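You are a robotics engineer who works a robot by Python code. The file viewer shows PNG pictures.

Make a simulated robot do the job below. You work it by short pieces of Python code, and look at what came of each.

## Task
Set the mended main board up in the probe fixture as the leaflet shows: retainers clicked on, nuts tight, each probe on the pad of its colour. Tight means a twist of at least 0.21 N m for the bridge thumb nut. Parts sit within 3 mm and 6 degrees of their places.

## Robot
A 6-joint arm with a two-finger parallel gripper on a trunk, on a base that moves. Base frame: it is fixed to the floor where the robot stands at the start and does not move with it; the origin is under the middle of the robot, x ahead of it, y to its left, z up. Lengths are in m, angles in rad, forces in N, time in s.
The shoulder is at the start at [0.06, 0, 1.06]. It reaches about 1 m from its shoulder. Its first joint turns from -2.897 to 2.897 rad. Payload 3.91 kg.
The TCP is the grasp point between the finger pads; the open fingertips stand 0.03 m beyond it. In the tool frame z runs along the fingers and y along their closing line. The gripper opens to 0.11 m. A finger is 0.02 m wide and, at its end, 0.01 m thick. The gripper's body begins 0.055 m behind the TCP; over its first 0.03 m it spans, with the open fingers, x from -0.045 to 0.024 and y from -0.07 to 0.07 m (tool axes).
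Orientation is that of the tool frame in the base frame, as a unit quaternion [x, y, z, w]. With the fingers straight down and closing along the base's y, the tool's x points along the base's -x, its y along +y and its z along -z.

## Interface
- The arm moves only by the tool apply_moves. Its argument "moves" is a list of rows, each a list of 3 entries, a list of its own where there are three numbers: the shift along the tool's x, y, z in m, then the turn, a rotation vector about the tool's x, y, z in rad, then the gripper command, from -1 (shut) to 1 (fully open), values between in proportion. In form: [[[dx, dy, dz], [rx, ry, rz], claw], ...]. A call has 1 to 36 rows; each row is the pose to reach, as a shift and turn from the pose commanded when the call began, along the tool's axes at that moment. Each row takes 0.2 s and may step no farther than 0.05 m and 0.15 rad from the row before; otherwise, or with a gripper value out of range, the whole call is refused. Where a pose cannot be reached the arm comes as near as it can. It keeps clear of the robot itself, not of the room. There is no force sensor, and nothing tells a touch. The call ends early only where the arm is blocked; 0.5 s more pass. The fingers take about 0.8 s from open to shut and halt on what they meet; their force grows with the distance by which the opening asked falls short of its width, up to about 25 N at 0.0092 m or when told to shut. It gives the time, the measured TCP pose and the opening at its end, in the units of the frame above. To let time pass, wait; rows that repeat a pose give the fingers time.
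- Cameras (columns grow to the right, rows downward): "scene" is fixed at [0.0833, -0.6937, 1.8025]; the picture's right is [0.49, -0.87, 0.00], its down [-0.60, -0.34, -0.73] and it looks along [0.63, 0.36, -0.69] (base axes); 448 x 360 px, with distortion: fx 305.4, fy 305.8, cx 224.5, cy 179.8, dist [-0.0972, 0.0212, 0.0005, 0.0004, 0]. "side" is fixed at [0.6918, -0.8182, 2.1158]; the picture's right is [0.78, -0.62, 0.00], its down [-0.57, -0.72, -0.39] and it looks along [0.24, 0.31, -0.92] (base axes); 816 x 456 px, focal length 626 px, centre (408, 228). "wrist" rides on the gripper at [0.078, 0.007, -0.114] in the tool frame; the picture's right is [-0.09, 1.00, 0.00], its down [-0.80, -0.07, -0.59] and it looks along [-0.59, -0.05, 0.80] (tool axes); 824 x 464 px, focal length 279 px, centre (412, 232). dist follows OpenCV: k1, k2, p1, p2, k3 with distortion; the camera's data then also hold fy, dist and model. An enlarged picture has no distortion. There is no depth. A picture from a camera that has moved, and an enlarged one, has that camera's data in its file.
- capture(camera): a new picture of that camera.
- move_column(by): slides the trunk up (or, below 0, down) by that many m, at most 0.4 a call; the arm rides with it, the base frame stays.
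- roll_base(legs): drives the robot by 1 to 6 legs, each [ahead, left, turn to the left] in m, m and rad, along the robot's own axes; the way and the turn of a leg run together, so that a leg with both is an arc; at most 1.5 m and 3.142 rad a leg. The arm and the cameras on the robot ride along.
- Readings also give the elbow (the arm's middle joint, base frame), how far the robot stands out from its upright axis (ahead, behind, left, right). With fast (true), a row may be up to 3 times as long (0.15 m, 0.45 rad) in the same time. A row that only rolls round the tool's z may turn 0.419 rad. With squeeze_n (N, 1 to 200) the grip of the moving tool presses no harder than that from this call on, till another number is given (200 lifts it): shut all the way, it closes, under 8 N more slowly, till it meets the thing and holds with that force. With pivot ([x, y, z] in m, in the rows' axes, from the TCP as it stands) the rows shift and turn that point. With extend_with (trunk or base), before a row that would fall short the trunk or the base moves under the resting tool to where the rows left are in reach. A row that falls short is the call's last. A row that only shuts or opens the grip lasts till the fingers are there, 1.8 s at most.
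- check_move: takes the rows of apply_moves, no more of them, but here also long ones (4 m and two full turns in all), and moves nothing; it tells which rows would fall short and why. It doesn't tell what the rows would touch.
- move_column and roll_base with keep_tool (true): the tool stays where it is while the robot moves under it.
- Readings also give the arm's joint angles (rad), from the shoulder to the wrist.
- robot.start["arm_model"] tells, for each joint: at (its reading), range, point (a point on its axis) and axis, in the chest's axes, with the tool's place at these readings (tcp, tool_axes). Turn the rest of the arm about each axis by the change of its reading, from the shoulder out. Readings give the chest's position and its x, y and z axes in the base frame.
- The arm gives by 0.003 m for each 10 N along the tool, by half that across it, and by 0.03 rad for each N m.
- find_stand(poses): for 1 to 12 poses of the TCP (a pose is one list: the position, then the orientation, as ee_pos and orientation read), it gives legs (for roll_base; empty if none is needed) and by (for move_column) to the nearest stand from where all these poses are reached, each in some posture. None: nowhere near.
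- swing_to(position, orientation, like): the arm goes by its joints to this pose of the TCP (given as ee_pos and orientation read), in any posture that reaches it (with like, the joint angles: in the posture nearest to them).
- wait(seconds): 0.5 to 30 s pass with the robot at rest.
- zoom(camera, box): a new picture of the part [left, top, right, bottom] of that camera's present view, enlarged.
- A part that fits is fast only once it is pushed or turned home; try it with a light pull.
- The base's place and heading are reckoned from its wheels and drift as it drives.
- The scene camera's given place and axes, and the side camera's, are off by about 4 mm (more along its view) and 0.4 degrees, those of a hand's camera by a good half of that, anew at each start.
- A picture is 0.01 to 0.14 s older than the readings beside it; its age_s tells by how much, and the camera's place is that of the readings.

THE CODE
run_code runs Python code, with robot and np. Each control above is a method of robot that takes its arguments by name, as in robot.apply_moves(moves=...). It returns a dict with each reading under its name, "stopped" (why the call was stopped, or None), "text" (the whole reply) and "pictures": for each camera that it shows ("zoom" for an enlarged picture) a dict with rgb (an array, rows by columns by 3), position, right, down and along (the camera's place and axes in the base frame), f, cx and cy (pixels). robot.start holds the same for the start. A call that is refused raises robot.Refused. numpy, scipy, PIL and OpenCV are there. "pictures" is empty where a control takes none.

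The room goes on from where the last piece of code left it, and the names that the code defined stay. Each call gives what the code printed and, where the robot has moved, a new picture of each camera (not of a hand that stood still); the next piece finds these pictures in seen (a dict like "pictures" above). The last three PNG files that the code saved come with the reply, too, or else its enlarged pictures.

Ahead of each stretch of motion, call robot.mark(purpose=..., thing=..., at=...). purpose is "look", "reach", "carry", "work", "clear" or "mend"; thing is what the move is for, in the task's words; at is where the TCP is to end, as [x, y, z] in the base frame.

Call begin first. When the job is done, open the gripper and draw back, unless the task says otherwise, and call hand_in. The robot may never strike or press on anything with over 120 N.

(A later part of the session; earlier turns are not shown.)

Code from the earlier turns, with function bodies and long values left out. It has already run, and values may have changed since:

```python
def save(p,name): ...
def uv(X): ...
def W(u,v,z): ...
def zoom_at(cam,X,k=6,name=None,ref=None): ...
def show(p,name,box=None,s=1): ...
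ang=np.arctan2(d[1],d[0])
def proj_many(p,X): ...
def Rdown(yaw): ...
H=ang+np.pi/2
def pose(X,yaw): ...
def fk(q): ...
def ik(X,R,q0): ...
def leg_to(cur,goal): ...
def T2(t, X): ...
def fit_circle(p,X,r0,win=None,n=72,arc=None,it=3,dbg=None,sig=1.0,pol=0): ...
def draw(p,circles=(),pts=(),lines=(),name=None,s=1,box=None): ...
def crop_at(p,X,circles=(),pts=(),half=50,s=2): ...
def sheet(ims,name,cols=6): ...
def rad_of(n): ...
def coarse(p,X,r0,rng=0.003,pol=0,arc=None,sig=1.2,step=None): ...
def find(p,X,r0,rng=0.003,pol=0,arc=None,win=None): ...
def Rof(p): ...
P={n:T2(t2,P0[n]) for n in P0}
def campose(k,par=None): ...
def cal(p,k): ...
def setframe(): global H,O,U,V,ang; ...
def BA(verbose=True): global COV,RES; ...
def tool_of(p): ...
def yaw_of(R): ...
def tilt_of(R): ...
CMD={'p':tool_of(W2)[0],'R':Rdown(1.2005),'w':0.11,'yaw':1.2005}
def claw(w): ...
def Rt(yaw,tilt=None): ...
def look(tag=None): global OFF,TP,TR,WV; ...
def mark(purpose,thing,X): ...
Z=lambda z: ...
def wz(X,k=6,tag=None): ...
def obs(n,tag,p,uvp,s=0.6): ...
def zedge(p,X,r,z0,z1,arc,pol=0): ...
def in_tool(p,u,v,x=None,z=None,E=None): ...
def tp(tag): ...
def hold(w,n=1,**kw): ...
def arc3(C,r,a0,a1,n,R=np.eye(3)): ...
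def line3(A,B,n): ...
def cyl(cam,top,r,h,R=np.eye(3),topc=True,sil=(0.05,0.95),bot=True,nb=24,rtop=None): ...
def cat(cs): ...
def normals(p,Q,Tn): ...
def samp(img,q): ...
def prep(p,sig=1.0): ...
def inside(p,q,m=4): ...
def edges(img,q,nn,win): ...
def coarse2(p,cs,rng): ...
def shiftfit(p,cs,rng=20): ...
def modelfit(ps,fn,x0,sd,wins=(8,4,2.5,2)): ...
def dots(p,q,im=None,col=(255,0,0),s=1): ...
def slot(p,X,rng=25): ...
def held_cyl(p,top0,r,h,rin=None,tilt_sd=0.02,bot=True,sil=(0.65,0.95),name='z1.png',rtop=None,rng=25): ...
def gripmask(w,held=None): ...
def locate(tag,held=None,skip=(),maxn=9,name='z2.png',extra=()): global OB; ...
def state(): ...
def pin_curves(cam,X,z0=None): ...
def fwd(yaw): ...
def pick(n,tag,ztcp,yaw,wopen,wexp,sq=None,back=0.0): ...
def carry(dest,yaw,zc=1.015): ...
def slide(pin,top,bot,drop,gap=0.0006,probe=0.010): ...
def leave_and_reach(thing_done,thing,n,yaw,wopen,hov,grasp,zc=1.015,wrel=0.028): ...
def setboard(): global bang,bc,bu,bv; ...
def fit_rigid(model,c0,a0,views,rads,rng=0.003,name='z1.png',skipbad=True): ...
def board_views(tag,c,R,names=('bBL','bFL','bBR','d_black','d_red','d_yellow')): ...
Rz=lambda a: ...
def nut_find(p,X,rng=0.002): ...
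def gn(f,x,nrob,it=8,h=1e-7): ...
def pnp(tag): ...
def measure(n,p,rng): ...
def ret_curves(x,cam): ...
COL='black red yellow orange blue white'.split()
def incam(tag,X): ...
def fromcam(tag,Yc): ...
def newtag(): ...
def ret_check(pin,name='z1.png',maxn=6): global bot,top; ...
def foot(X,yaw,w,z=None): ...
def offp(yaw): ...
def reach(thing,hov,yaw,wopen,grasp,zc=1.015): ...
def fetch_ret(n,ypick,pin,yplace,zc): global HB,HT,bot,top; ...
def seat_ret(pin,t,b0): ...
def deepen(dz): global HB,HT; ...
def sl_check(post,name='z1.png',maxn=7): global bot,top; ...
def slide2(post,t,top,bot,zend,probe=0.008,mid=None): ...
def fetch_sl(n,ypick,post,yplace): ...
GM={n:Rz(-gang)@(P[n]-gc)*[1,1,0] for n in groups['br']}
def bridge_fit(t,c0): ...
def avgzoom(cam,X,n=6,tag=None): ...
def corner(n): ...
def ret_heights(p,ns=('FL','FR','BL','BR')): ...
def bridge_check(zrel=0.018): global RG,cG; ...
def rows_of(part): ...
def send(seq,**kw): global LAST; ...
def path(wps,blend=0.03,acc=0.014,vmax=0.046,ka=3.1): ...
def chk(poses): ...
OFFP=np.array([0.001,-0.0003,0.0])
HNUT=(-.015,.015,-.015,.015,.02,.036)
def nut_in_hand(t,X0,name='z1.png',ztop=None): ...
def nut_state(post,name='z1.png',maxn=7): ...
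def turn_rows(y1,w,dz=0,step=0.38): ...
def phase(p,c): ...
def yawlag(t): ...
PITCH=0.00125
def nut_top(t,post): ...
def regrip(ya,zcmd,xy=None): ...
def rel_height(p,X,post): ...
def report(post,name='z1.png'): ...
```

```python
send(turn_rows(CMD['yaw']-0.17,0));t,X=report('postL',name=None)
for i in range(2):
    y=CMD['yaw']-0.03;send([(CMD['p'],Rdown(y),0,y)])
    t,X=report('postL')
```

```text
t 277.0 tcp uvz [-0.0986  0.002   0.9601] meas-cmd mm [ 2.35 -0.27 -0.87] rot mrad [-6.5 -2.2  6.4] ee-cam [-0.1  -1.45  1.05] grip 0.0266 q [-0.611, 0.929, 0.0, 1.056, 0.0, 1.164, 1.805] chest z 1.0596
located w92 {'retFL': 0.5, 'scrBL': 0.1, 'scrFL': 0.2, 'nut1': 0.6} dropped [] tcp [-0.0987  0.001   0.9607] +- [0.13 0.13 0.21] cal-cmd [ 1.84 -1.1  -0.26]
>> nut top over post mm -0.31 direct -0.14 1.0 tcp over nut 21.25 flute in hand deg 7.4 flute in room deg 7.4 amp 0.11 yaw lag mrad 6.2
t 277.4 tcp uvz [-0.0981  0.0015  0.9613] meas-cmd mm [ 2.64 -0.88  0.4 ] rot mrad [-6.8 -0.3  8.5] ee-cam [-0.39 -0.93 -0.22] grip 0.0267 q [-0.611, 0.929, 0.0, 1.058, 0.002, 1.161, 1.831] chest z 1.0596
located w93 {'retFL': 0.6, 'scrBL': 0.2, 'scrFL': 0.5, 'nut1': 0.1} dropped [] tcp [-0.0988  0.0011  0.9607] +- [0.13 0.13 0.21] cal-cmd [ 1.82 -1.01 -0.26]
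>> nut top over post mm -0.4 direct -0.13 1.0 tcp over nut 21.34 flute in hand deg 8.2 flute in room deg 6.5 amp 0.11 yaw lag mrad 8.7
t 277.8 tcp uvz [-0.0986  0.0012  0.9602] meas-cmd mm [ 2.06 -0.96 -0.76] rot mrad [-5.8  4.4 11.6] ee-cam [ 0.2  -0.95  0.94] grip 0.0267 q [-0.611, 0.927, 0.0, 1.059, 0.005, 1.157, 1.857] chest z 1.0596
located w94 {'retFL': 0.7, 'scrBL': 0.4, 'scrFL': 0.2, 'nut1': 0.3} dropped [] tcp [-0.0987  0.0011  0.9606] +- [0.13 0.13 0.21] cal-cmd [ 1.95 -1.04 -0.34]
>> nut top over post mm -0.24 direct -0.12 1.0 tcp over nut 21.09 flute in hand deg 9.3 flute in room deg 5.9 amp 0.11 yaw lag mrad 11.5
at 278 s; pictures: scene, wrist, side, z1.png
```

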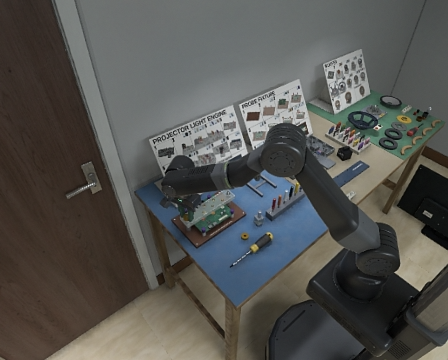

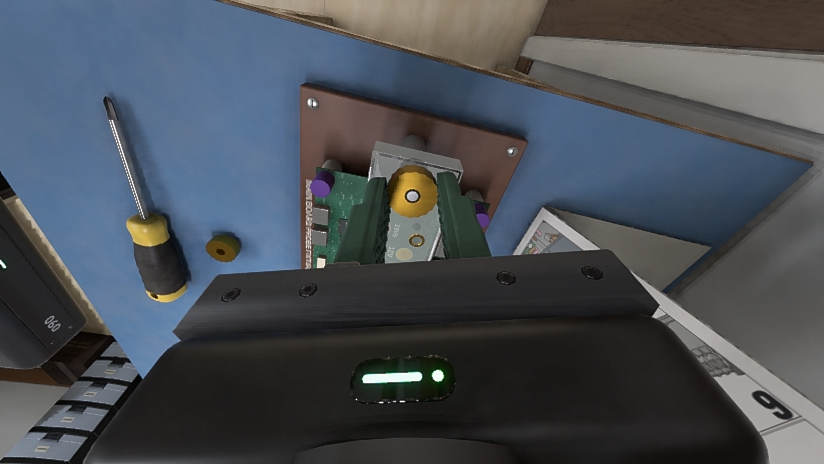

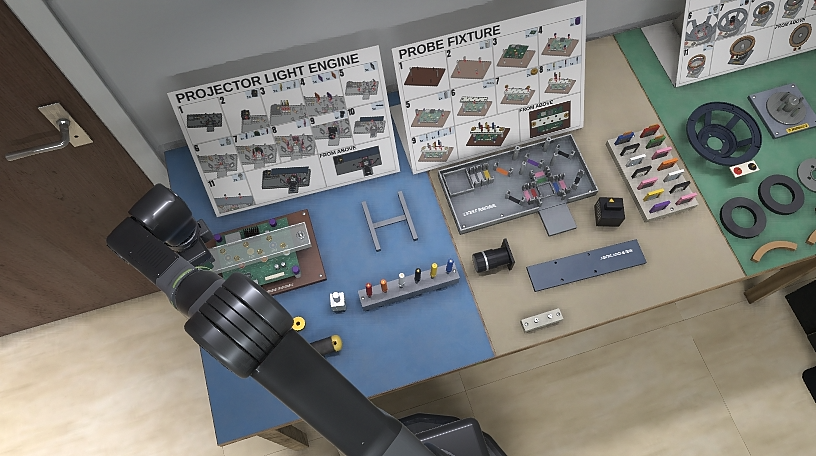

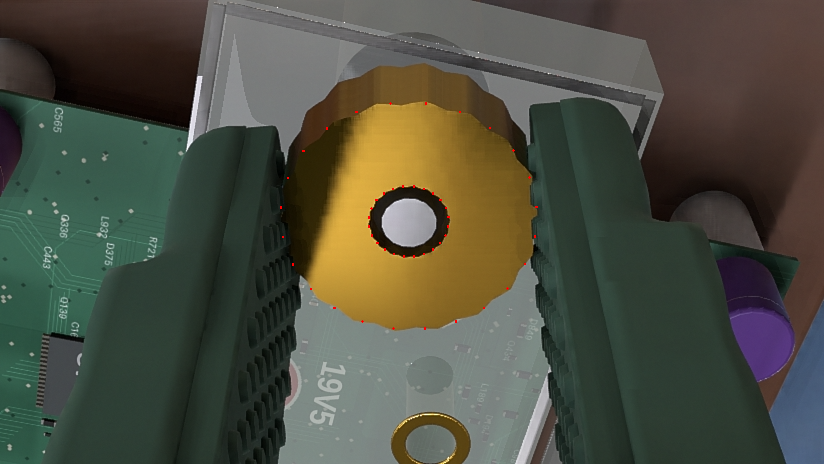

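```python
mark('clear','thumb nut',CMD['p']+Z(0.04));hold(0.040)
t,X=report('postL',name=None)
YN=H+0.3;YA=H+3.12;YE=H-2.54
mark('reach','thumb nut',P['nut1']+Z(0.021));c=CMD['p'];hov=P['nut1']+Z(0.06)-OFFP
send(path([(np.r_[c[:2],0.998],CMD['yaw'],0.04),(np.r_[hov[:2],0.998],YN,0.044),(hov,YN,0.044)],blend=0.018,ka=6.5),fast=True)
t=newtag();look(t);locate(t,name=None);save(WV,'z3.png')
p=wz(P['nut1'],k=5,tag=t);c,rad,e,k=nut_find(p,P['nut1']);print((uv(c)-uv(P['nut1']))*1000,rad)
assert np.abs(c-P['nut1']).max()<0.001
pick('nut1',t,0.885,YN,0.042,0.028)
t=newtag();look(t);locate(t,held=HNUT,name=None)
c,r_,p=nut_in_hand(t,P['nut1']);HT=incam(t,c);print('nut in tool mm',(TR.T@(c-tp(t)))*1000,r_)
inh=c-tp(t)
mark('carry','thumb nut',np.r_[P['postR'][:2],0.975])
dest=P['postR']+Z(0.004+0.0138)-Rz(YA-YN)@inh-np.array([0.0007,-0.001,0]);c=CMD['p']
send(path([(np.r_[c[:2],0.99],YN+0.4,0),(np.r_[dest[:2],0.995],YA,0),(dest,YA,0,0.02)],blend=0.03,ka=6.5),fast=True)
t,X,p=nut_state('postR')
```

```text
t 278.3 tcp uvz [-0.1005  0.0027  0.9606] meas-cmd mm [ 0.78  1.04 -0.29] rot mrad [-2.3 -6.   5.1] ee-cam [-0.22 -0.75 -1.63] grip 0.0407 q [-0.614, 0.929, 0.0, 1.056, -0.003, 1.157, 1.871] chest z 1.0596
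located w95 {'retFL': 0.3, 'scrBL': 0.6, 'scrFL': 0.2, 'nut1': 0.2} dropped [] tcp [-0.1005  0.0024  0.9605] +- [0.13 0.13 0.21] cal-cmd [ 0.67  0.81 -0.4 ]
>> nut top over post mm -0.54 direct -0.13 1.0 tcp over nut 21.34 flute in hand deg 9.0 flute in room deg 5.6 amp 0.11 yaw lag mrad 4.5
t 281.8 tcp uvz [ 0.0431 -0.1616  0.9246] meas-cmd mm [-0.9   0.57  0.85] rot mrad [ 0.5  4.4 -0.9] ee-cam [ 1.28 -1.18 -0.33] grip 0.0443 q [-0.548, 0.639, 0.0, 1.794, 0.003, 0.709, 0.237] chest z 1.0604
located w96 {'nut1': 0.3} dropped [] tcp [ 0.044  -0.1615  0.9246] +- [0.24 0.38 0.74] cal-cmd [-0.05  0.31  0.8 ]
[-0.087  -0.0015  0.    ] 0.014034220510906005
grip 0.0271
t 284.0 tcp uvz [ 0.0444 -0.1617  0.8844] meas-cmd mm [-0.77  0.6   0.19] rot mrad [-1.1  5.5 -0.9] ee-cam [1.11 0.8  0.4 ] grip 0.0271 q [-0.545, 0.726, 0.0, 1.808, 0.009, 0.606, 0.23] chest z 1.0604
located w97 {} dropped [] tcp [ 0.0444 -0.1617  0.8844] +- [0.8 0.8 0.8] cal-cmd [-0.77  0.6   0.19]
nut in tool mm [ 0.5303 -0.4194 20.6136] 0.004357107129027431
t 287.3 tcp uvz [0.1003 0.0001 0.9788] meas-cmd mm [ 0.97 -0.34  0.65] rot mrad [-4.6 -3.   2.2] ee-cam [ 0.15  1.04 -0.06] grip 0.0271 q [-0.309, 0.77, 0.0, 1.309, -0.003, 1.065, -2.819] chest z 1.0604
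located w98 {'d_blue2': 0.3, 'd_orange2': 0.4, 'd_yellow2': 0.3, 'd_red2': 0.1, 'retBR': 0.9, 'd_black2': 0.1, 'postL': 0.5} dropped [] tcp [ 0.1001 -0.0005  0.979 ] +- [0.12 0.12 0.22] cal-cmd [ 0.55 -0.9   0.85]
nut top - post [-0.21 -0.05 18.65] slip px [0.4 0.2] gap to bridge mm 18.64 lag z 0.85
at 287 s; pictures: scene, wrist, side, z3.png, z1.png
```

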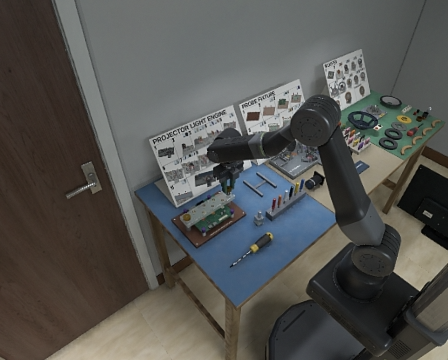

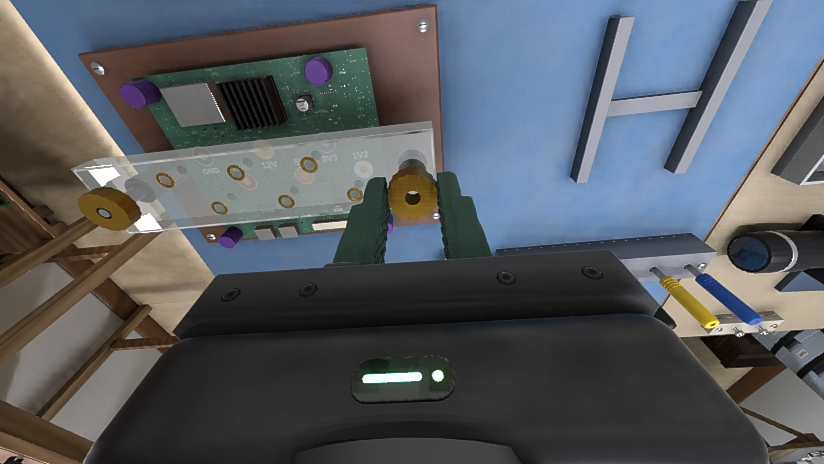

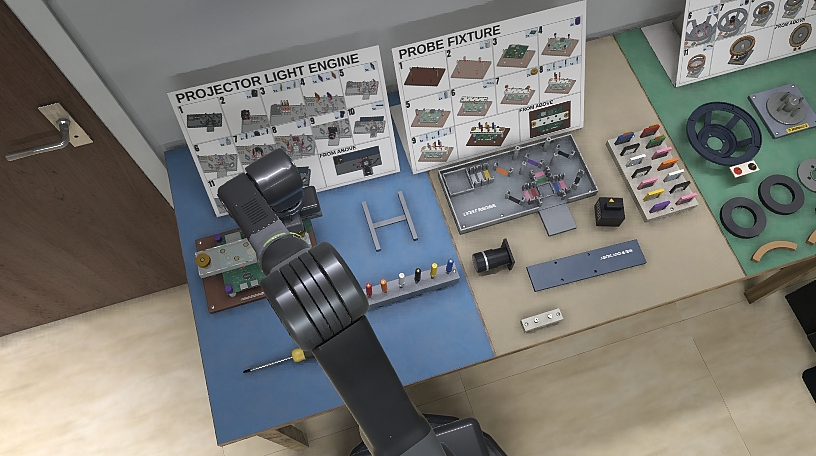

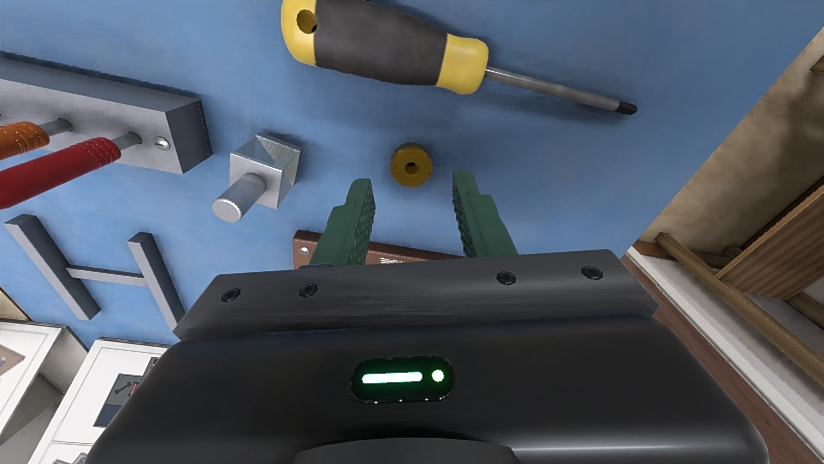

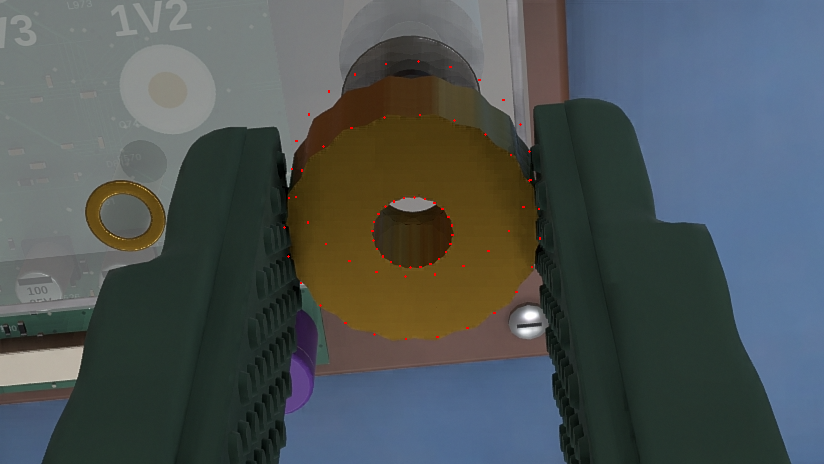

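```python
mark('work','thumb nut',np.r_[P['postR'][:2],0.9605])
lag0=(tp(t)-CMD['p'])[2];d=P['postR']-X;d[2]=0;c0=CMD['p']+d;h=X[2]-P['postR'][2]-0.005
send([(c0-Z(s),CMD['R'],0,YA) for s in (0.002,0.005,0.008,0.011,h+0.0005,h+0.002)])
t,X,p=nut_state('postR')
assert abs(X[2]-P['postR'][2]-0.005)<0.0012 and np.abs(X-P['postR'])[:2].max()<0.001
send(turn_rows(YE,0))
t,X=report('postR')
```

```text
t 288.5 tcp uvz [0.0996 0.0004 0.9658] meas-cmd mm [0.19 0.14 3.38] rot mrad [-0.  -3.   1.2] ee-cam [ 0.51 -0.41 -0.54] grip 0.0271 q [-0.309, 0.789, 0.0, 1.319, -0.002, 1.031, -2.819] chest z 1.0605
located w99 {'d_blue2': 0.4, 'd_orange2': 0.4, 'd_yellow2': 0.4, 'd_red2': 0.3, 'retBR': 0.9, 'd_black2': 0.3, 'postL': 0.1} dropped [] tcp [ 0.1003 -0.0004  0.9659] +- [0.11 0.11 0.21] cal-cmd [ 0.58 -0.85  3.49]
nut top - post [-0.02  0.14  5.64] slip px [ 0.2 -1.5] gap to bridge mm 5.63 lag z 3.49
t 292.4 tcp uvz [0.1007 0.0003 0.9645] meas-cmd mm [ 1.19 -0.3   2.09] rot mrad [-0.2  0.6  2.5] ee-cam [-0.69  0.33  0.05] grip 0.027 q [-0.307, 0.791, 0.0, 1.318, 0.002, 1.035, 2.838] chest z 1.0604
located w100 {'d_white2': 0.2, 'd_blue2': 0.2, 'd_orange2': 0.2, 'd_yellow2': 0.2, 'd_red2': 0.5, 'retBR': 1.3, 'scrBR': 0.4} dropped [] tcp [ 0.1006 -0.0002  0.9645] +- [0.1  0.1  0.17] cal-cmd [ 0.96 -0.79  2.02]
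>> nut top over post mm 3.9 direct 3.7 0.79 tcp over nut 20.89 flute in hand deg 6.6 flute in room deg -9.8 amp 0.1 yaw lag mrad 2.9
at 292 s; pictures: scene, wrist, side, z1.png
```

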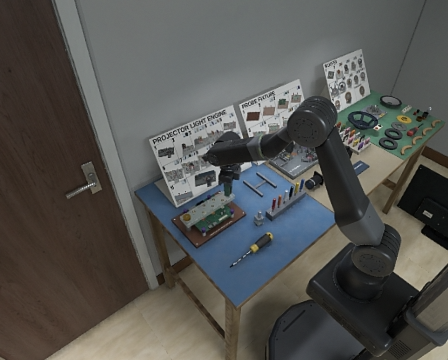

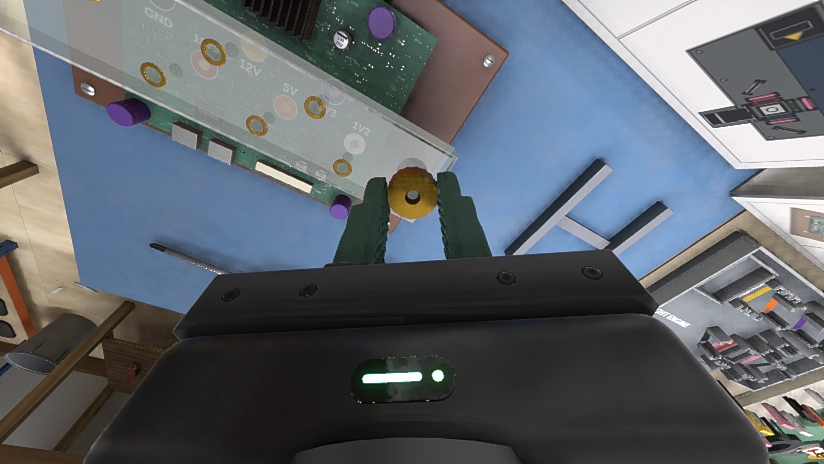

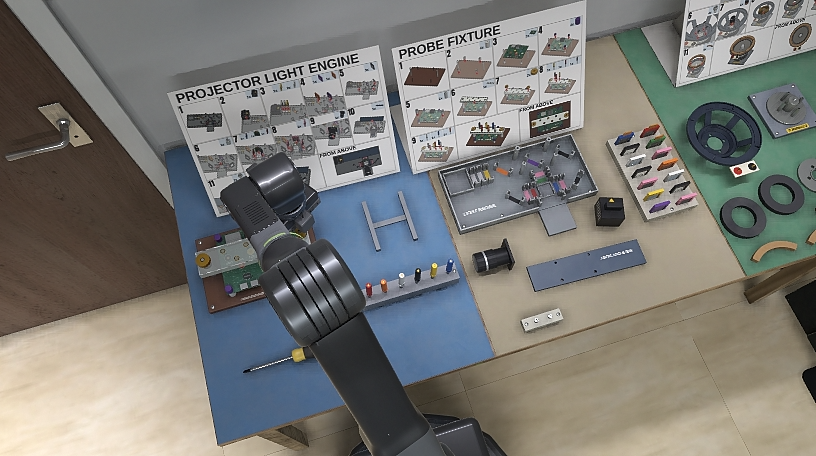

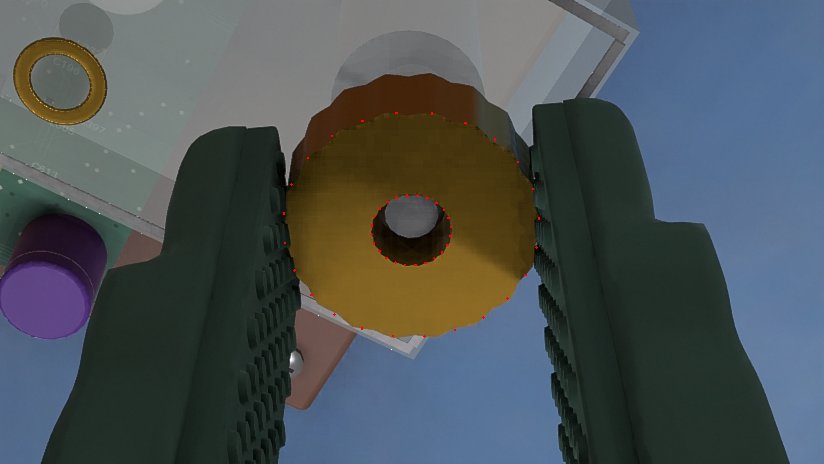

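```python
ztop=P['postR'][2]+0.0038
for i in range(3):
    regrip(YA,ztop+0.0206)
    dz=-PITCH*(YA-YE)/(2*np.pi);send(turn_rows(YE,0,dz=dz),fast=True);ztop+=dz
    t,X=report('postR')
    assert abs(X[2]-ztop)<0.0008
```

```text
t 301.7 tcp uvz [ 0.1015 -0.0008  0.9644] meas-cmd mm [ 1.54 -1.58  1.41] rot mrad [ 1.5 -3.9 -3.5] ee-cam [-1.94  0.8  -0.47] grip 0.0266 q [-0.307, 0.789, 0.0, 1.325, -0.002, 1.025, 2.845] chest z 1.0603
located w101 {'d_white2': 0.4, 'd_blue2': 0.3, 'd_orange2': 0.1, 'd_yellow2': 0.5, 'd_red2': 0.3, 'scrBR': 0.4, 'retFL': 1.1} dropped [] tcp [ 0.1005 -0.0005  0.9636] +- [0.1  0.11 0.16] cal-cmd [ 0.76 -0.99  0.67]
>> nut top over post mm 2.75 direct 2.72 1.0 tcp over nut 21.19 flute in hand deg 2.4 flute in room deg 6.1 amp 0.1 yaw lag mrad -1.6
t 311.2 tcp uvz [ 0.1011 -0.0007  0.9623] meas-cmd mm [ 1.19 -1.37  0.47] rot mrad [-1.6  4.6  2. ] ee-cam [ 0.41  1.09 -1.  ] grip 0.0265 q [-0.305, 0.794, 0.0, 1.319, 0.005, 1.028, 2.834] chest z 1.0604
located w102 {'d_white2': 0.2, 'd_blue2': 0.1, 'd_orange2': 0.4, 'd_yellow2': 0.6, 'd_red2': 0.1, 'scrBR': 0.3, 'retFL': 0.9} dropped [] tcp [ 0.1009 -0.0006  0.962 ] +- [0.09 0.1  0.16] cal-cmd [ 1.13 -1.21  0.16]
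>> nut top over post mm 1.45 direct 1.55 1.0 tcp over nut 20.86 flute in hand deg -1.9 flute in room deg 1.7 amp 0.12 yaw lag mrad 2.4
t 320.7 tcp uvz [ 0.1013 -0.0009  0.9602] meas-cmd mm [ 1.34 -1.68 -0.48] rot mrad [-0.1  1.  -5.3] ee-cam [-0.14  0.81  1.27] grip 0.0271 q [-0.307, 0.794, 0.0, 1.325, 0.0, 1.021, 2.847] chest z 1.0595
located w103 {'d_white2': 0.2, 'd_blue2': 0.2, 'd_orange2': 0.5, 'd_yellow2': 0.5, 'd_red2': 0.1, 'scrBR': 0.6, 'retFL': 0.9} dropped [] tcp [ 0.1008 -0.0005  0.9605] +- [0.09 0.1  0.16] cal-cmd [ 1.01 -1.15 -0.18]
>> nut top over post mm 0.26 direct 0.39 1.0 tcp over nut 20.58 flute in hand deg -6.7 flute in room deg -3.1 amp 0.11 yaw lag mrad -4.6
at 321 s; pictures: scene, wrist, side, z1.png
```

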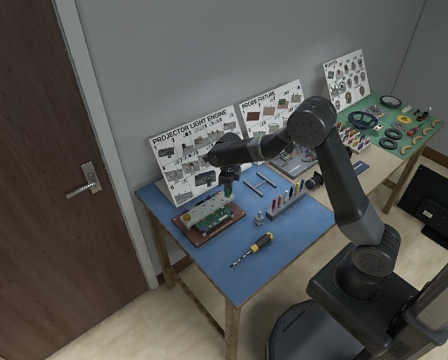

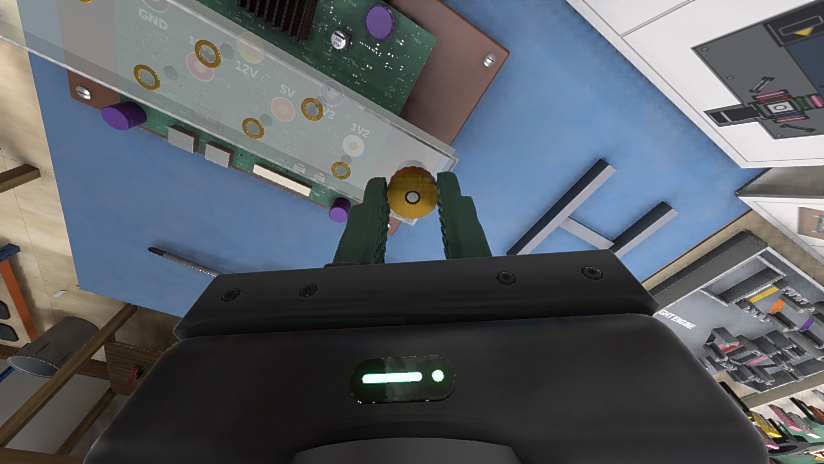

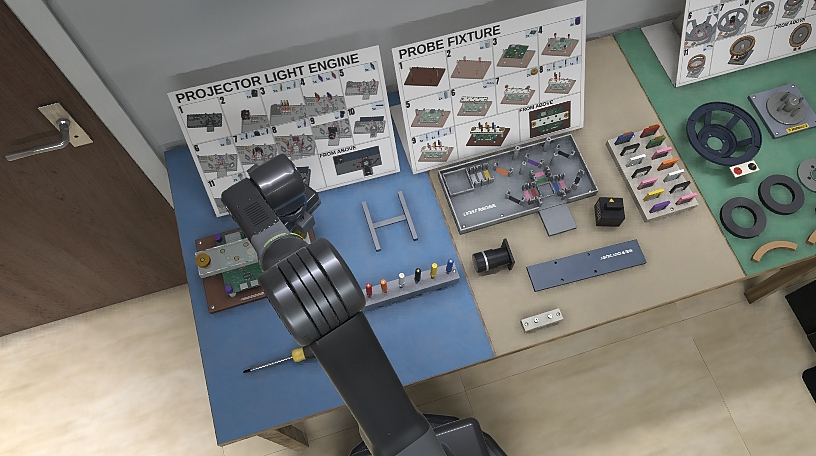

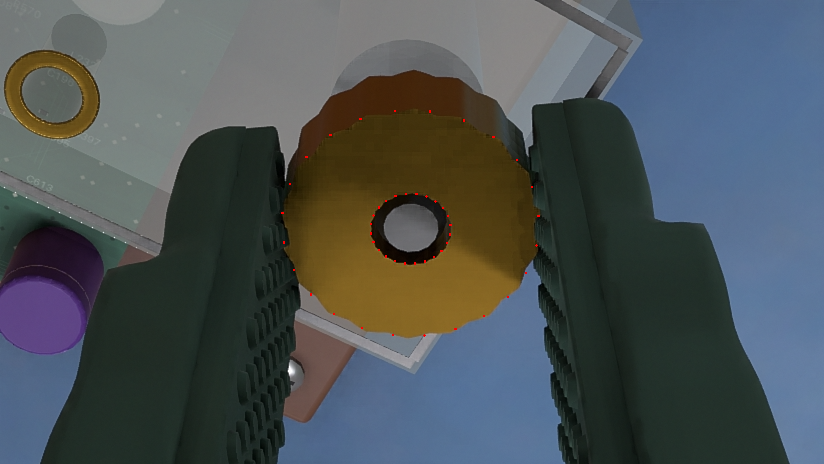

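```python
Y5=H+2.0
regrip(Y5,P['postR'][2]+0.0004+0.0210)
t,X=report('postR',name=None);print('q7 const',round(LAST['joint angles'][6]+CMD['yaw']-H,3))
send(turn_rows(Y5-2.65,0,dz=-0.0005),fast=True)
t,X=report('postR',name=None);print('q7 const',round(LAST['joint angles'][6]+CMD['yaw']-H,3))
for i in range(2):
    y=CMD['yaw']-0.11;send([(CMD['p'],Rdown(y),0,y)])
    t,X=report('postR');print('q7 const',round(LAST['joint angles'][6]+CMD['yaw']-H,3))
```

```text
t 325.5 tcp uvz [ 0.0994 -0.0003  0.9614] meas-cmd mm [-0.19 -0.47  0.33] rot mrad [-1.  -1.5  0.8] ee-cam [ 1.39 -0.4   0.98] grip 0.0271 q [-0.309, 0.792, 0.0, 1.323, -0.002, 1.023, -1.698] chest z 1.0595
located w104 {'scrFR': 0.1, 'scrBR': 0.1} dropped [] tcp [ 0.0996 -0.0006  0.9615] +- [0.15 0.15 0.28] cal-cmd [-0.14 -0.8   0.4 ]
>> nut top over post mm 0.42 direct 0.39 1.0 tcp over nut 21.37 flute in hand deg -6.5 flute in room deg -2.8 amp 0.11 yaw lag mrad 0.9
q7 const 0.302
t 327.7 tcp uvz [ 0.1    -0.0002  0.9603] meas-cmd mm [ 0.35 -0.58 -0.27] rot mrad [ 0.1 -2.5  2.4] ee-cam [ 0.45 -0.7   1.68] grip 0.0266 q [-0.309, 0.792, 0.0, 1.326, -0.003, 1.019, 0.951] chest z 1.0595
located w105 {'d_white2': 0.1, 'd_blue2': 0.2, 'd_orange2': 0.3, 'd_yellow2': 0.6, 'retFR': 0.8, 'retBR': 0.3, 'scrFR': 0.4} dropped [] tcp [0.0995 0.0002 0.961 ] +- [0.08 0.1  0.16] cal-cmd [ 0.08 -0.01  0.38]
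>> nut top over post mm 0.01 direct -0.08 1.0 tcp over nut 21.27 flute in hand deg -3.7 flute in room deg 8.2 amp 0.11 yaw lag mrad 3.8
q7 const 0.301
t 328.2 tcp uvz [0.0995 0.0008 0.9599] meas-cmd mm [ 0.26  0.58 -0.66] rot mrad [-0.5 -2.8  3.5] ee-cam [ 0.84 -1.56  2.07] grip 0.0262 q [-0.309, 0.794, 0.0, 1.323, -0.003, 1.023, 1.061] chest z 1.0595
located w106 {'d_white2': 0.2, 'd_blue2': 0.0, 'd_orange2': 0.1, 'd_yellow2': 0.1, 'retFR': 0.6, 'retBR': 0.1, 'scrFR': 0.2} dropped [] tcp [0.0997 0.0005 0.961 ] +- [0.08 0.1  0.16] cal-cmd [0.37 0.2  0.4 ]
>> nut top over post mm -0.07 direct -0.05 1.0 tcp over nut 21.37 flute in hand deg 2.2 flute in room deg 7.8 amp 0.11 yaw lag mrad 3.6
q7 const 0.301
t 328.7 tcp uvz [0.1003 0.0002 0.9618] meas-cmd mm [ 0.81 -0.29  1.22] rot mrad [-2.3 -2.8  3.7] ee-cam [-0.11 -0.78  0.19] grip 0.0262 q [-0.311, 0.794, 0.0, 1.323, -0.003, 1.023, 1.171] chest z 1.0595
located w107 {'d_white2': 0.4, 'd_blue2': 0.4, 'retFR': 0.7, 'retBR': 0.3, 'scrFR': 0.3} dropped [] tcp [0.0995 0.0002 0.961 ] +- [0.09 0.1  0.2 ] cal-cmd [0.07 0.04 0.43]
>> nut top over post mm -0.07 direct -0.1 1.0 tcp over nut 21.4 flute in hand deg 4.3 flute in room deg 3.6 amp 0.11 yaw lag mrad 4.6
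q7 const 0.301
at 329 s; pictures: scene, wrist, side, z1.png
```

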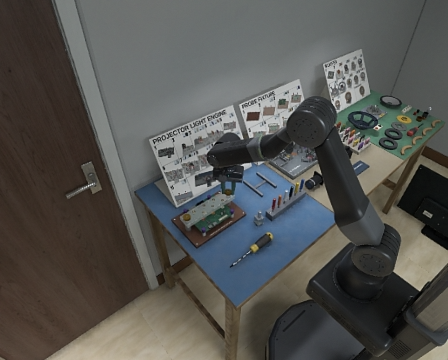

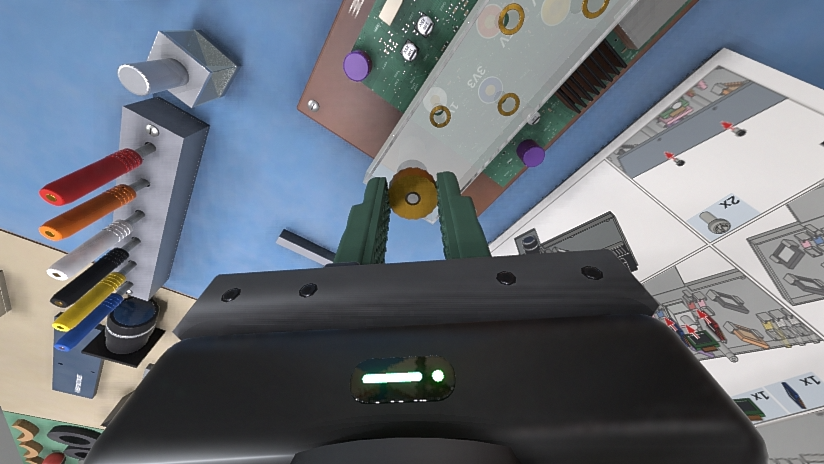

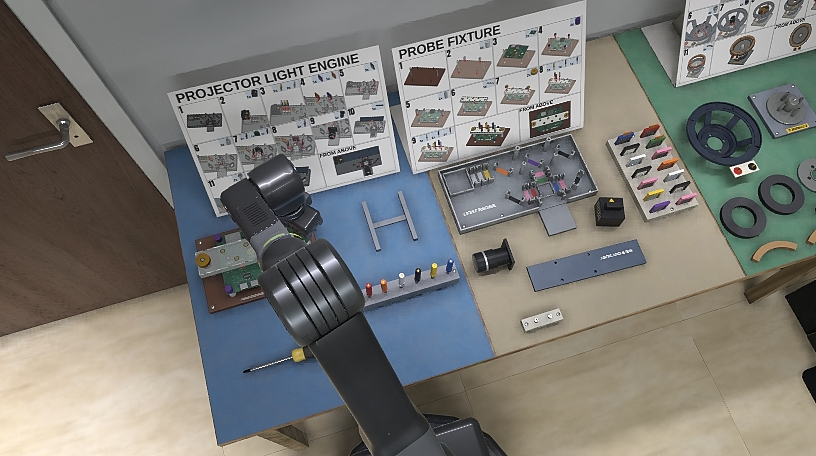

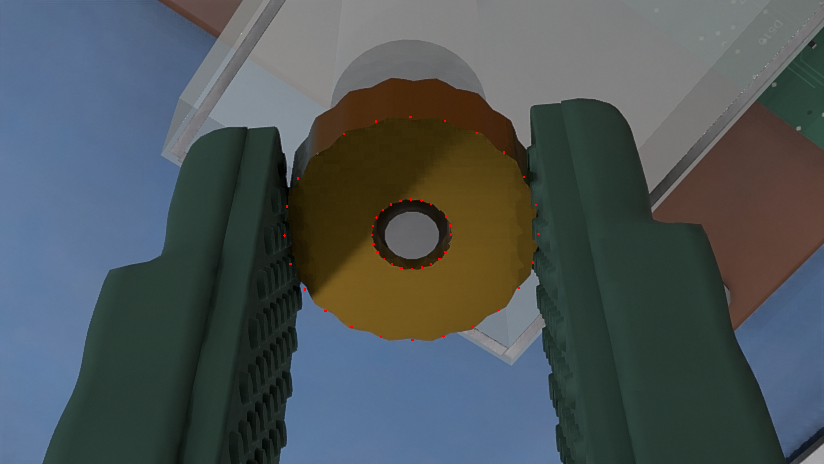

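```python
for i in range(4):
    y=CMD['yaw']-0.09;send([(CMD['p'],Rdown(y),0,y)])
    t,X=report('postR');print('q7 const',round(LAST['joint angles'][6]+CMD['yaw']-H,3))
    if LAST['gripper_width']>0.0268: break
```

```text
t 329.1 tcp uvz [ 0.1002 -0.0008  0.9614] meas-cmd mm [ 0.38 -1.15  0.83] rot mrad [-2.3 -4.   7.8] ee-cam [0.52 0.28 0.58] grip 0.0262 q [-0.309, 0.794, 0.0, 1.323, -0.003, 1.025, 1.255] chest z 1.0595
located w108 {'d_white2': 0.2, 'd_blue2': 0.3, 'retFR': 1.1, 'retBR': 0.3, 'scrFR': 0.1} dropped [] tcp [0.0996 0.0004 0.9611] +- [0.09 0.1  0.2 ] cal-cmd [0.19 0.16 0.48]
>> nut top over post mm -0.19 direct -0.09 1.0 tcp over nut 21.57 flute in hand deg 6.0 flute in room deg 0.2 amp 0.1 yaw lag mrad 8.6
q7 const 0.295
t 329.6 tcp uvz [0.099  0.0012 0.9603] meas-cmd mm [-0.05  1.08 -0.3 ] rot mrad [-1.5 -3.3 13.3] ee-cam [ 0.15 -0.76  0.31] grip 0.0262 q [-0.309, 0.794, 0.0, 1.325, -0.003, 1.023, 1.342] chest z 1.0595
located w109 {'d_white2': 0.3, 'd_blue2': 0.1, 'retFR': 0.6, 'retBR': 0.4, 'scrFR': 0.3} dropped [] tcp [0.0994 0.0002 0.961 ] +- [0.09 0.1  0.2 ] cal-cmd [-0.03  0.05  0.36]
>> nut top over post mm -0.22 direct -0.1 1.0 tcp over nut 21.49 flute in hand deg 8.1 flute in room deg -2.9 amp 0.11 yaw lag mrad 13.6
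q7 const 0.292
t 330.2 tcp uvz [ 0.0994 -0.0007  0.9613] meas-cmd mm [-0.4  -0.81  0.74] rot mrad [ 1.2 -1.1 10.1] ee-cam [ 0.    1.03 -0.73] grip 0.0266 q [-0.311, 0.792, 0.0, 1.326, -0.002, 1.021, 1.435] chest z 1.0595
located w110 {'d_white2': 0.2, 'd_blue2': 0.3, 'retFR': 0.6, 'retBR': 0.7, 'scrFR': 0.4, 'scrBR': 0.1} dropped [] tcp [ 0.0991 -0.0001  0.961 ] +- [0.09 0.09 0.18] cal-cmd [-0.4  -0.1   0.37]
>> nut top over post mm -0.11 direct -0.1 1.0 tcp over nut 21.38 flute in hand deg -9.1 flute in room deg -5.3 amp 0.11 yaw lag mrad 11.0
q7 const 0.295
t 330.7 tcp uvz [0.1002 0.0001 0.961 ] meas-cmd mm [ 0.64 -0.33  0.46] rot mrad [ 1.6 -1.5  4.4] ee-cam [-0.44  0.65 -0.44] grip 0.0268 q [-0.309, 0.792, 0.0, 1.326, -0.002, 1.019, 1.527] chest z 1.0595
located w111 {'d_white2': 0.4, 'd_blue2': 0.5, 'retFR': 0.8, 'retBR': 0.6, 'scrBR': 0.3, 'scrFR': 0.4} dropped [] tcp [0.0995 0.0003 0.961 ] +- [0.09 0.09 0.18] cal-cmd [0.11 0.08 0.37]
>> nut top over post mm -0.24 direct -0.09 1.0 tcp over nut 21.51 flute in hand deg -4.1 flute in room deg -5.4 amp 0.11 yaw lag mrad 5.6
q7 const 0.297
at 331 s; pictures: scene, wrist, side, z1.png
```

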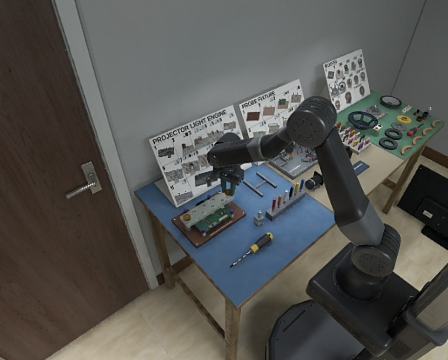

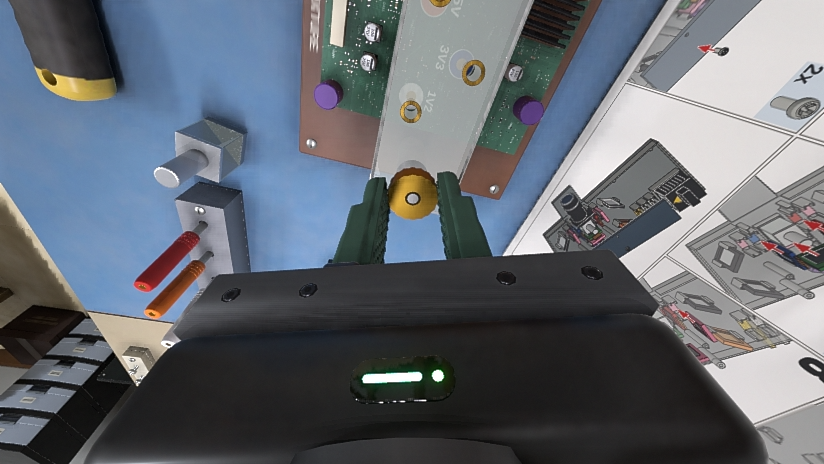

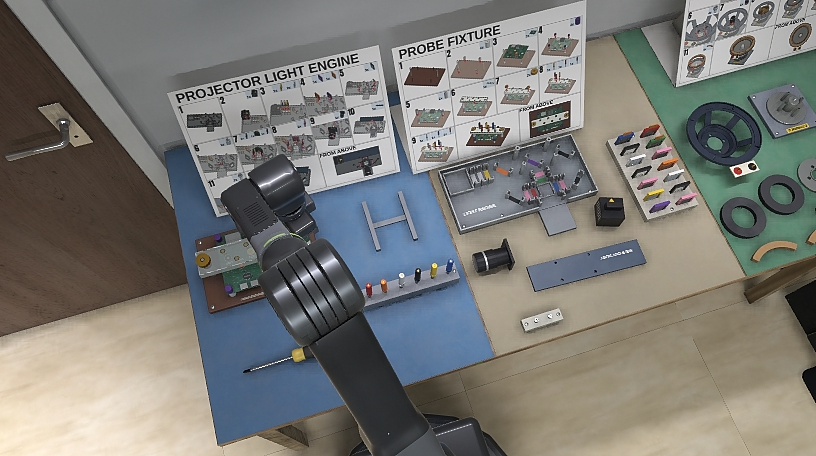

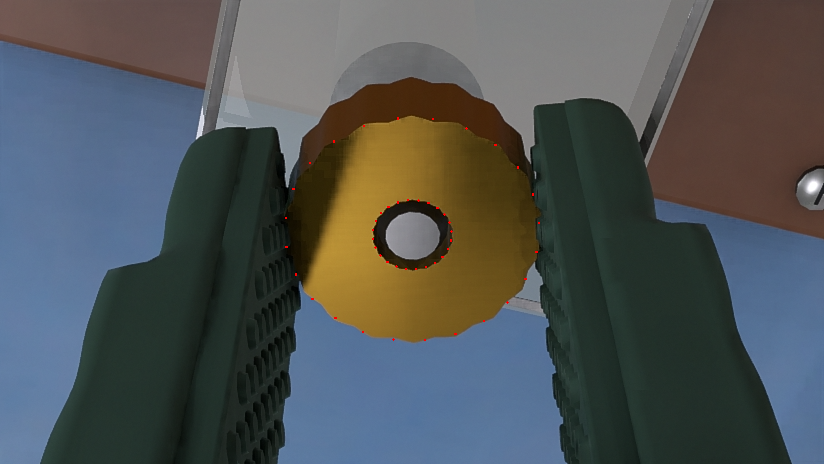

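```python
mark('clear','thumb nut',CMD['p']+Z(0.04));hold(0.040)
t,X=report('postR',name=None);print('q7 const',round(LAST['joint angles'][6]+CMD['yaw']-H,3))
print({c:uv(P['p_'+c]) for c in COL},uv(P['rackL']),uv(P['rackR']))
def reach_probe(c,yaw,w=0.022,zc=1.025):
    X=P['p_'+c];mark('reach',c+' probe',X+Z(0.011));p0=CMD['p'];hov=X+Z(0.047)-np.array([0.0008,-0.0003,0.001])
    send(path([(np.r_[p0[:2],zc],CMD['yaw'],CMD['w']),(np.r_[hov[:2],zc],yaw,w),(hov,yaw,w)],blend=0.014,ka=3.1))
    t=newtag();look(t);p=wz(X,k=6,tag=t);cc,rad,e,k=find(p,X,0.00217,0.0035,win=0.0003);print('probe top seen at',(uv(cc)-uv(X))*1000,rad,k)
    draw(p,[(cc,rad)],name='z1.png');return t,cc,k
t,cc,k=reach_probe('black',H,zc=1.005)
sS3=cal(zoom_at('side',W(0,0,0.92),k=5.5),'side');show(sS3,'z2.png',s=1.4)
```

```text
t 331.5 tcp uvz [0.1013 0.0007 0.9618] meas-cmd mm [ 1.88 -0.18  1.21] rot mrad [-1.  -0.6 -2.7] ee-cam [-0.98 -0.59 -0.09] grip 0.0398 q [-0.309, 0.792, 0.0, 1.326, -0.002, 1.021, 1.534] chest z 1.0595
located w112 {'d_white2': 0.4, 'd_blue2': 0.3, 'retFR': 0.5, 'retBR': 0.5, 'scrFR': 0.1} dropped [] tcp [ 0.1004 -0.0006  0.9612] +- [0.09 0.1  0.2 ] cal-cmd [ 0.58 -1.03  0.58]
>> nut top over post mm -0.17 direct -0.08 1.0 tcp over nut 21.65 flute in hand deg -4.1 flute in room deg -5.4 amp 0.1 yaw lag mrad -1.9
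q7 const 0.304
{'black': array([ 0.3039, -0.1541,  0.9498]), 'red': array([ 0.202 , -0.154 ,  0.9498]), 'yellow': array([ 0.3381, -0.154 ,  0.9498]), 'orange': array([ 0.2316, -0.1558,  0.9498]), 'blue': array([ 0.372 , -0.1542,  0.9498]), 'white': array([ 0.2701, -0.1541,  0.9498])} [ 0.1858 -0.1551  0.883 ] [ 0.3838 -0.1551  0.883 ]
t 335.3 tcp uvz [ 0.3026 -0.1541  0.9966] meas-cmd mm [-0.42  0.13  0.86] rot mrad [-1.5  0.1 -6.6] ee-cam [ 0.73 -0.19  0.27] grip 0.023 q [0.082, 0.473, 0.0, 1.773, -0.002, 0.895, -0.082] chest z 1.06
probe top seen at [0.2231 0.4025 0.    ] 0.002191778818457426 0.9722222222222222
at 335 s; pictures: scene, wrist, side, z1.png, z2.png
```

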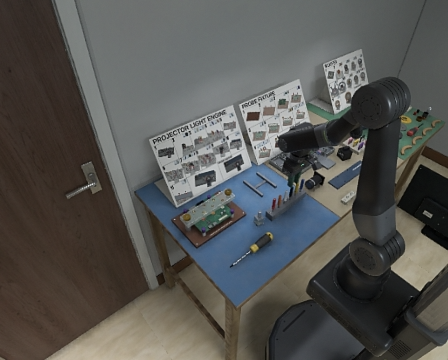

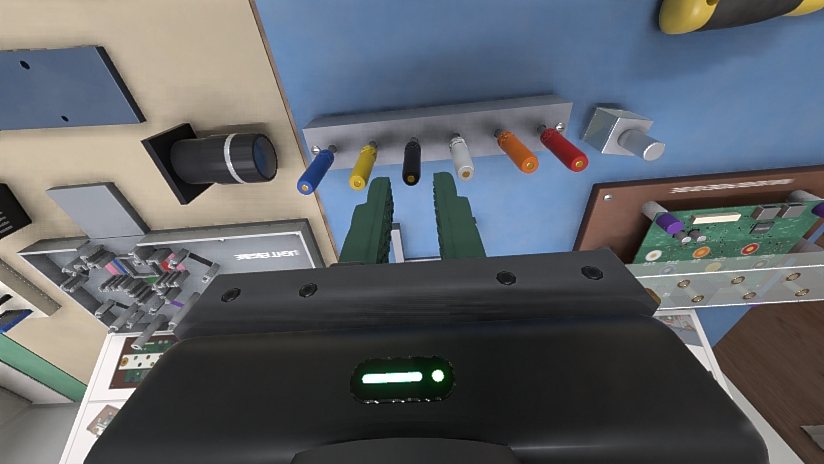

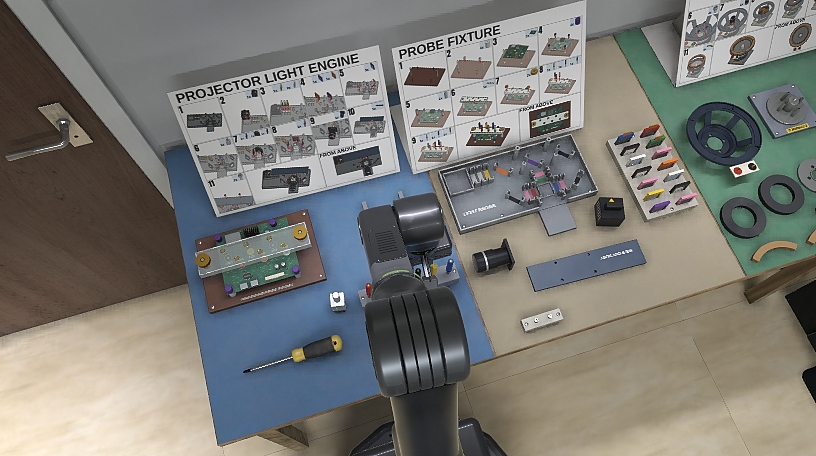

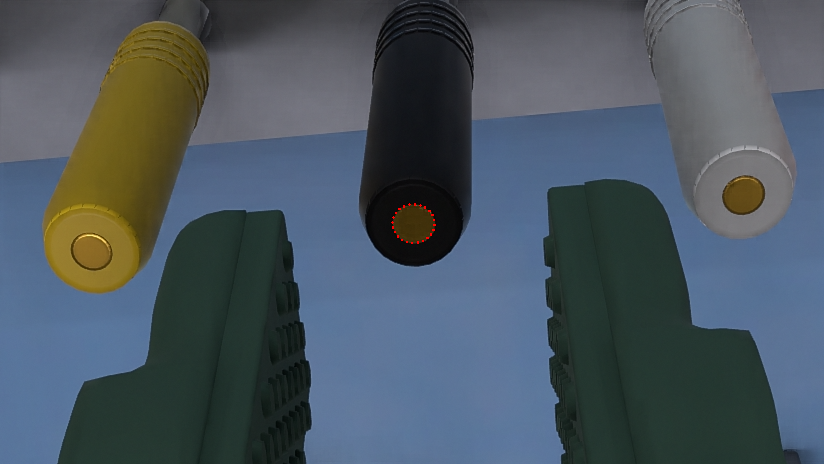

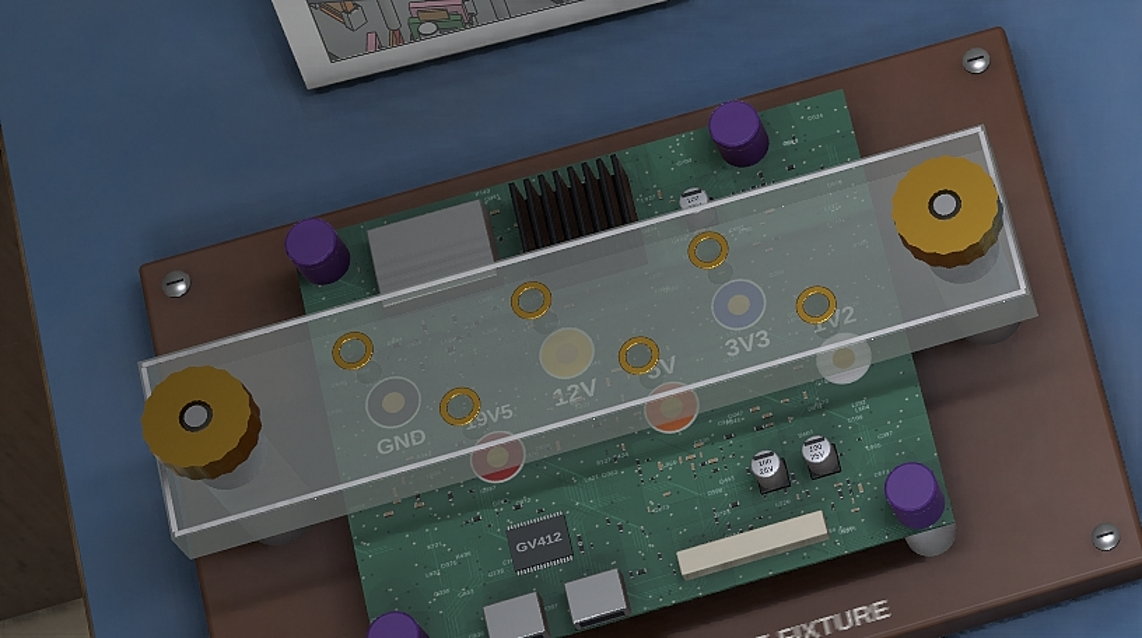

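```python
c0=W(0,0,0.926);v=[(sS3,['h_'+c for c in COL])]+[(wz(c0+Rz(ang)@GM[n],k=6,tag='w113') if False else cal(zoom_at('scene',c0),'scene'),['h_'+c for c in COL]) for n in ('h_red',)]
cG,RG=fit_rigid(GM,c0,ang,v,rad_of,name=None)
for c in COL: P['h_'+c+'3']=np.r_[(cG+RG@GM['h_'+c])[:2],0.9259];print(c,uv(P['h_'+c+'3']),(uv(P['h_'+c+'3'])-uv(P['d_'+c+'2']))[:2]*1000)
RACKU={c:0.2848+0.034*(i-2.5) for i,c in enumerate('red orange white black yellow blue'.split())}
def take_probe(c,t,cc,yaw,w=0.021):
    off=tp(t)-CMD['p'];hole=W(RACKU[c],-0.1551,0)+(cc-P['p_'+c])*[1,1,0];f=fwd(yaw);s=np.array([f[1],-f[0],0])
    g=cc+s*((hole-cc)@s)*0.7;g[2]=P['p_'+c][2]+0.011
    send(path([(g-off,yaw,w,0.016)]));hold(0.0);print('grip',LAST['gripper_width'])
    assert 0.008<LAST['gripper_width']<0.0135
def carry_probe(c,ztcp,yaw=None):
    yaw=H if yaw is None else yaw
    X=P['h_'+c+'3'];mark('carry',c+' probe',np.r_[X[:2],0.9965]);p0=CMD['p'];dest=np.r_[X[:2],ztcp]-np.array([0.0006,-0.0005,0.0002])
    send(path([(p0+Z(0.04),CMD['yaw'],0,0.018),(np.r_[p0[:2],1.088],CMD['yaw'],0),(np.r_[dest[:2],1.088],yaw,0),(dest,yaw,0,0.025)],blend=0.02))
HP=(-.007,.007,-.007,.007,.008,.115)
take_probe('black',t,cc,H)
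carry_probe('black',0.9259+0.111+0.008)
t=newtag();look(t);locate(t,held=HP)
pw=wz(TP+Z(-0.06),k=4,tag=t);draw(pw,pts=[P['h_black3']],name='z1.png',s=1.5)
sc=cal(zoom_at('scene',TP+Z(-0.08)),'scene');draw(sc,pts=[P['h_black3']],name='z3.png',s=2.5)
```

```text
rigid [-0.0002  0.0004  0.9259] yaw mrad 0.7 slope u,v mrad [-0.2 -0.8] sd [0.07 0.12 0.22 8.94 6.13 2.57] [('h_black', 0.3), ('h_red', 0.3), ('h_yellow', 0.2), ('h_orange', 0.5), ('h_blue', 0.4), ('h_white', 0.4), ('h_black', 0.6), ('h_red', 0.6), ('h_yellow', 0.4), ('h_orange', 0.4), ('h_blue', 0.2), ('h_white', 0.3)]
black [-0.0602  0.0124  0.9259] [-0.1562 -0.2557]
red [-0.0362 -0.0116  0.9259] [-0.3008 -0.1589]
yellow [-0.0122  0.0124  0.9259] [-0.2854 -0.2108]
orange [ 0.0118 -0.0116  0.9259] [-0.2621 -0.1609]
blue [0.0357 0.0125 0.9259] [-0.3222 -0.1921]
white [ 0.0597 -0.0115  0.9259] [-0.2953 -0.1082]
grip 0.0106
t 341.9 tcp uvz [-0.0622  0.0109  1.0446] meas-cmd mm [-1.83 -1.18 -0.11] rot mrad [-2.5 -0.9  1. ] ee-cam [ 1.35  0.27 -0.19] grip 0.0105 q [-0.55, 0.817, 0.0, 1.011, 0.0, 1.316, 0.543] chest z 1.0596
located w114 {'postL': 0.7, 'd_red2': 0.3, 'd_yellow2': 0.1, 'd_orange2': 0.2, 'd_blue2': 0.1, 'postR': 0.0, 'd_white2': 0.1, 'retFL': 0.5, 'retBR': 0.5} dropped [] tcp [-0.0614  0.0121  1.0446] +- [0.14 0.14 0.18] cal-cmd [-0.66 -0.29 -0.09]
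at 342 s; pictures: scene, wrist, side, z2.png, z1.png, z3.png
```

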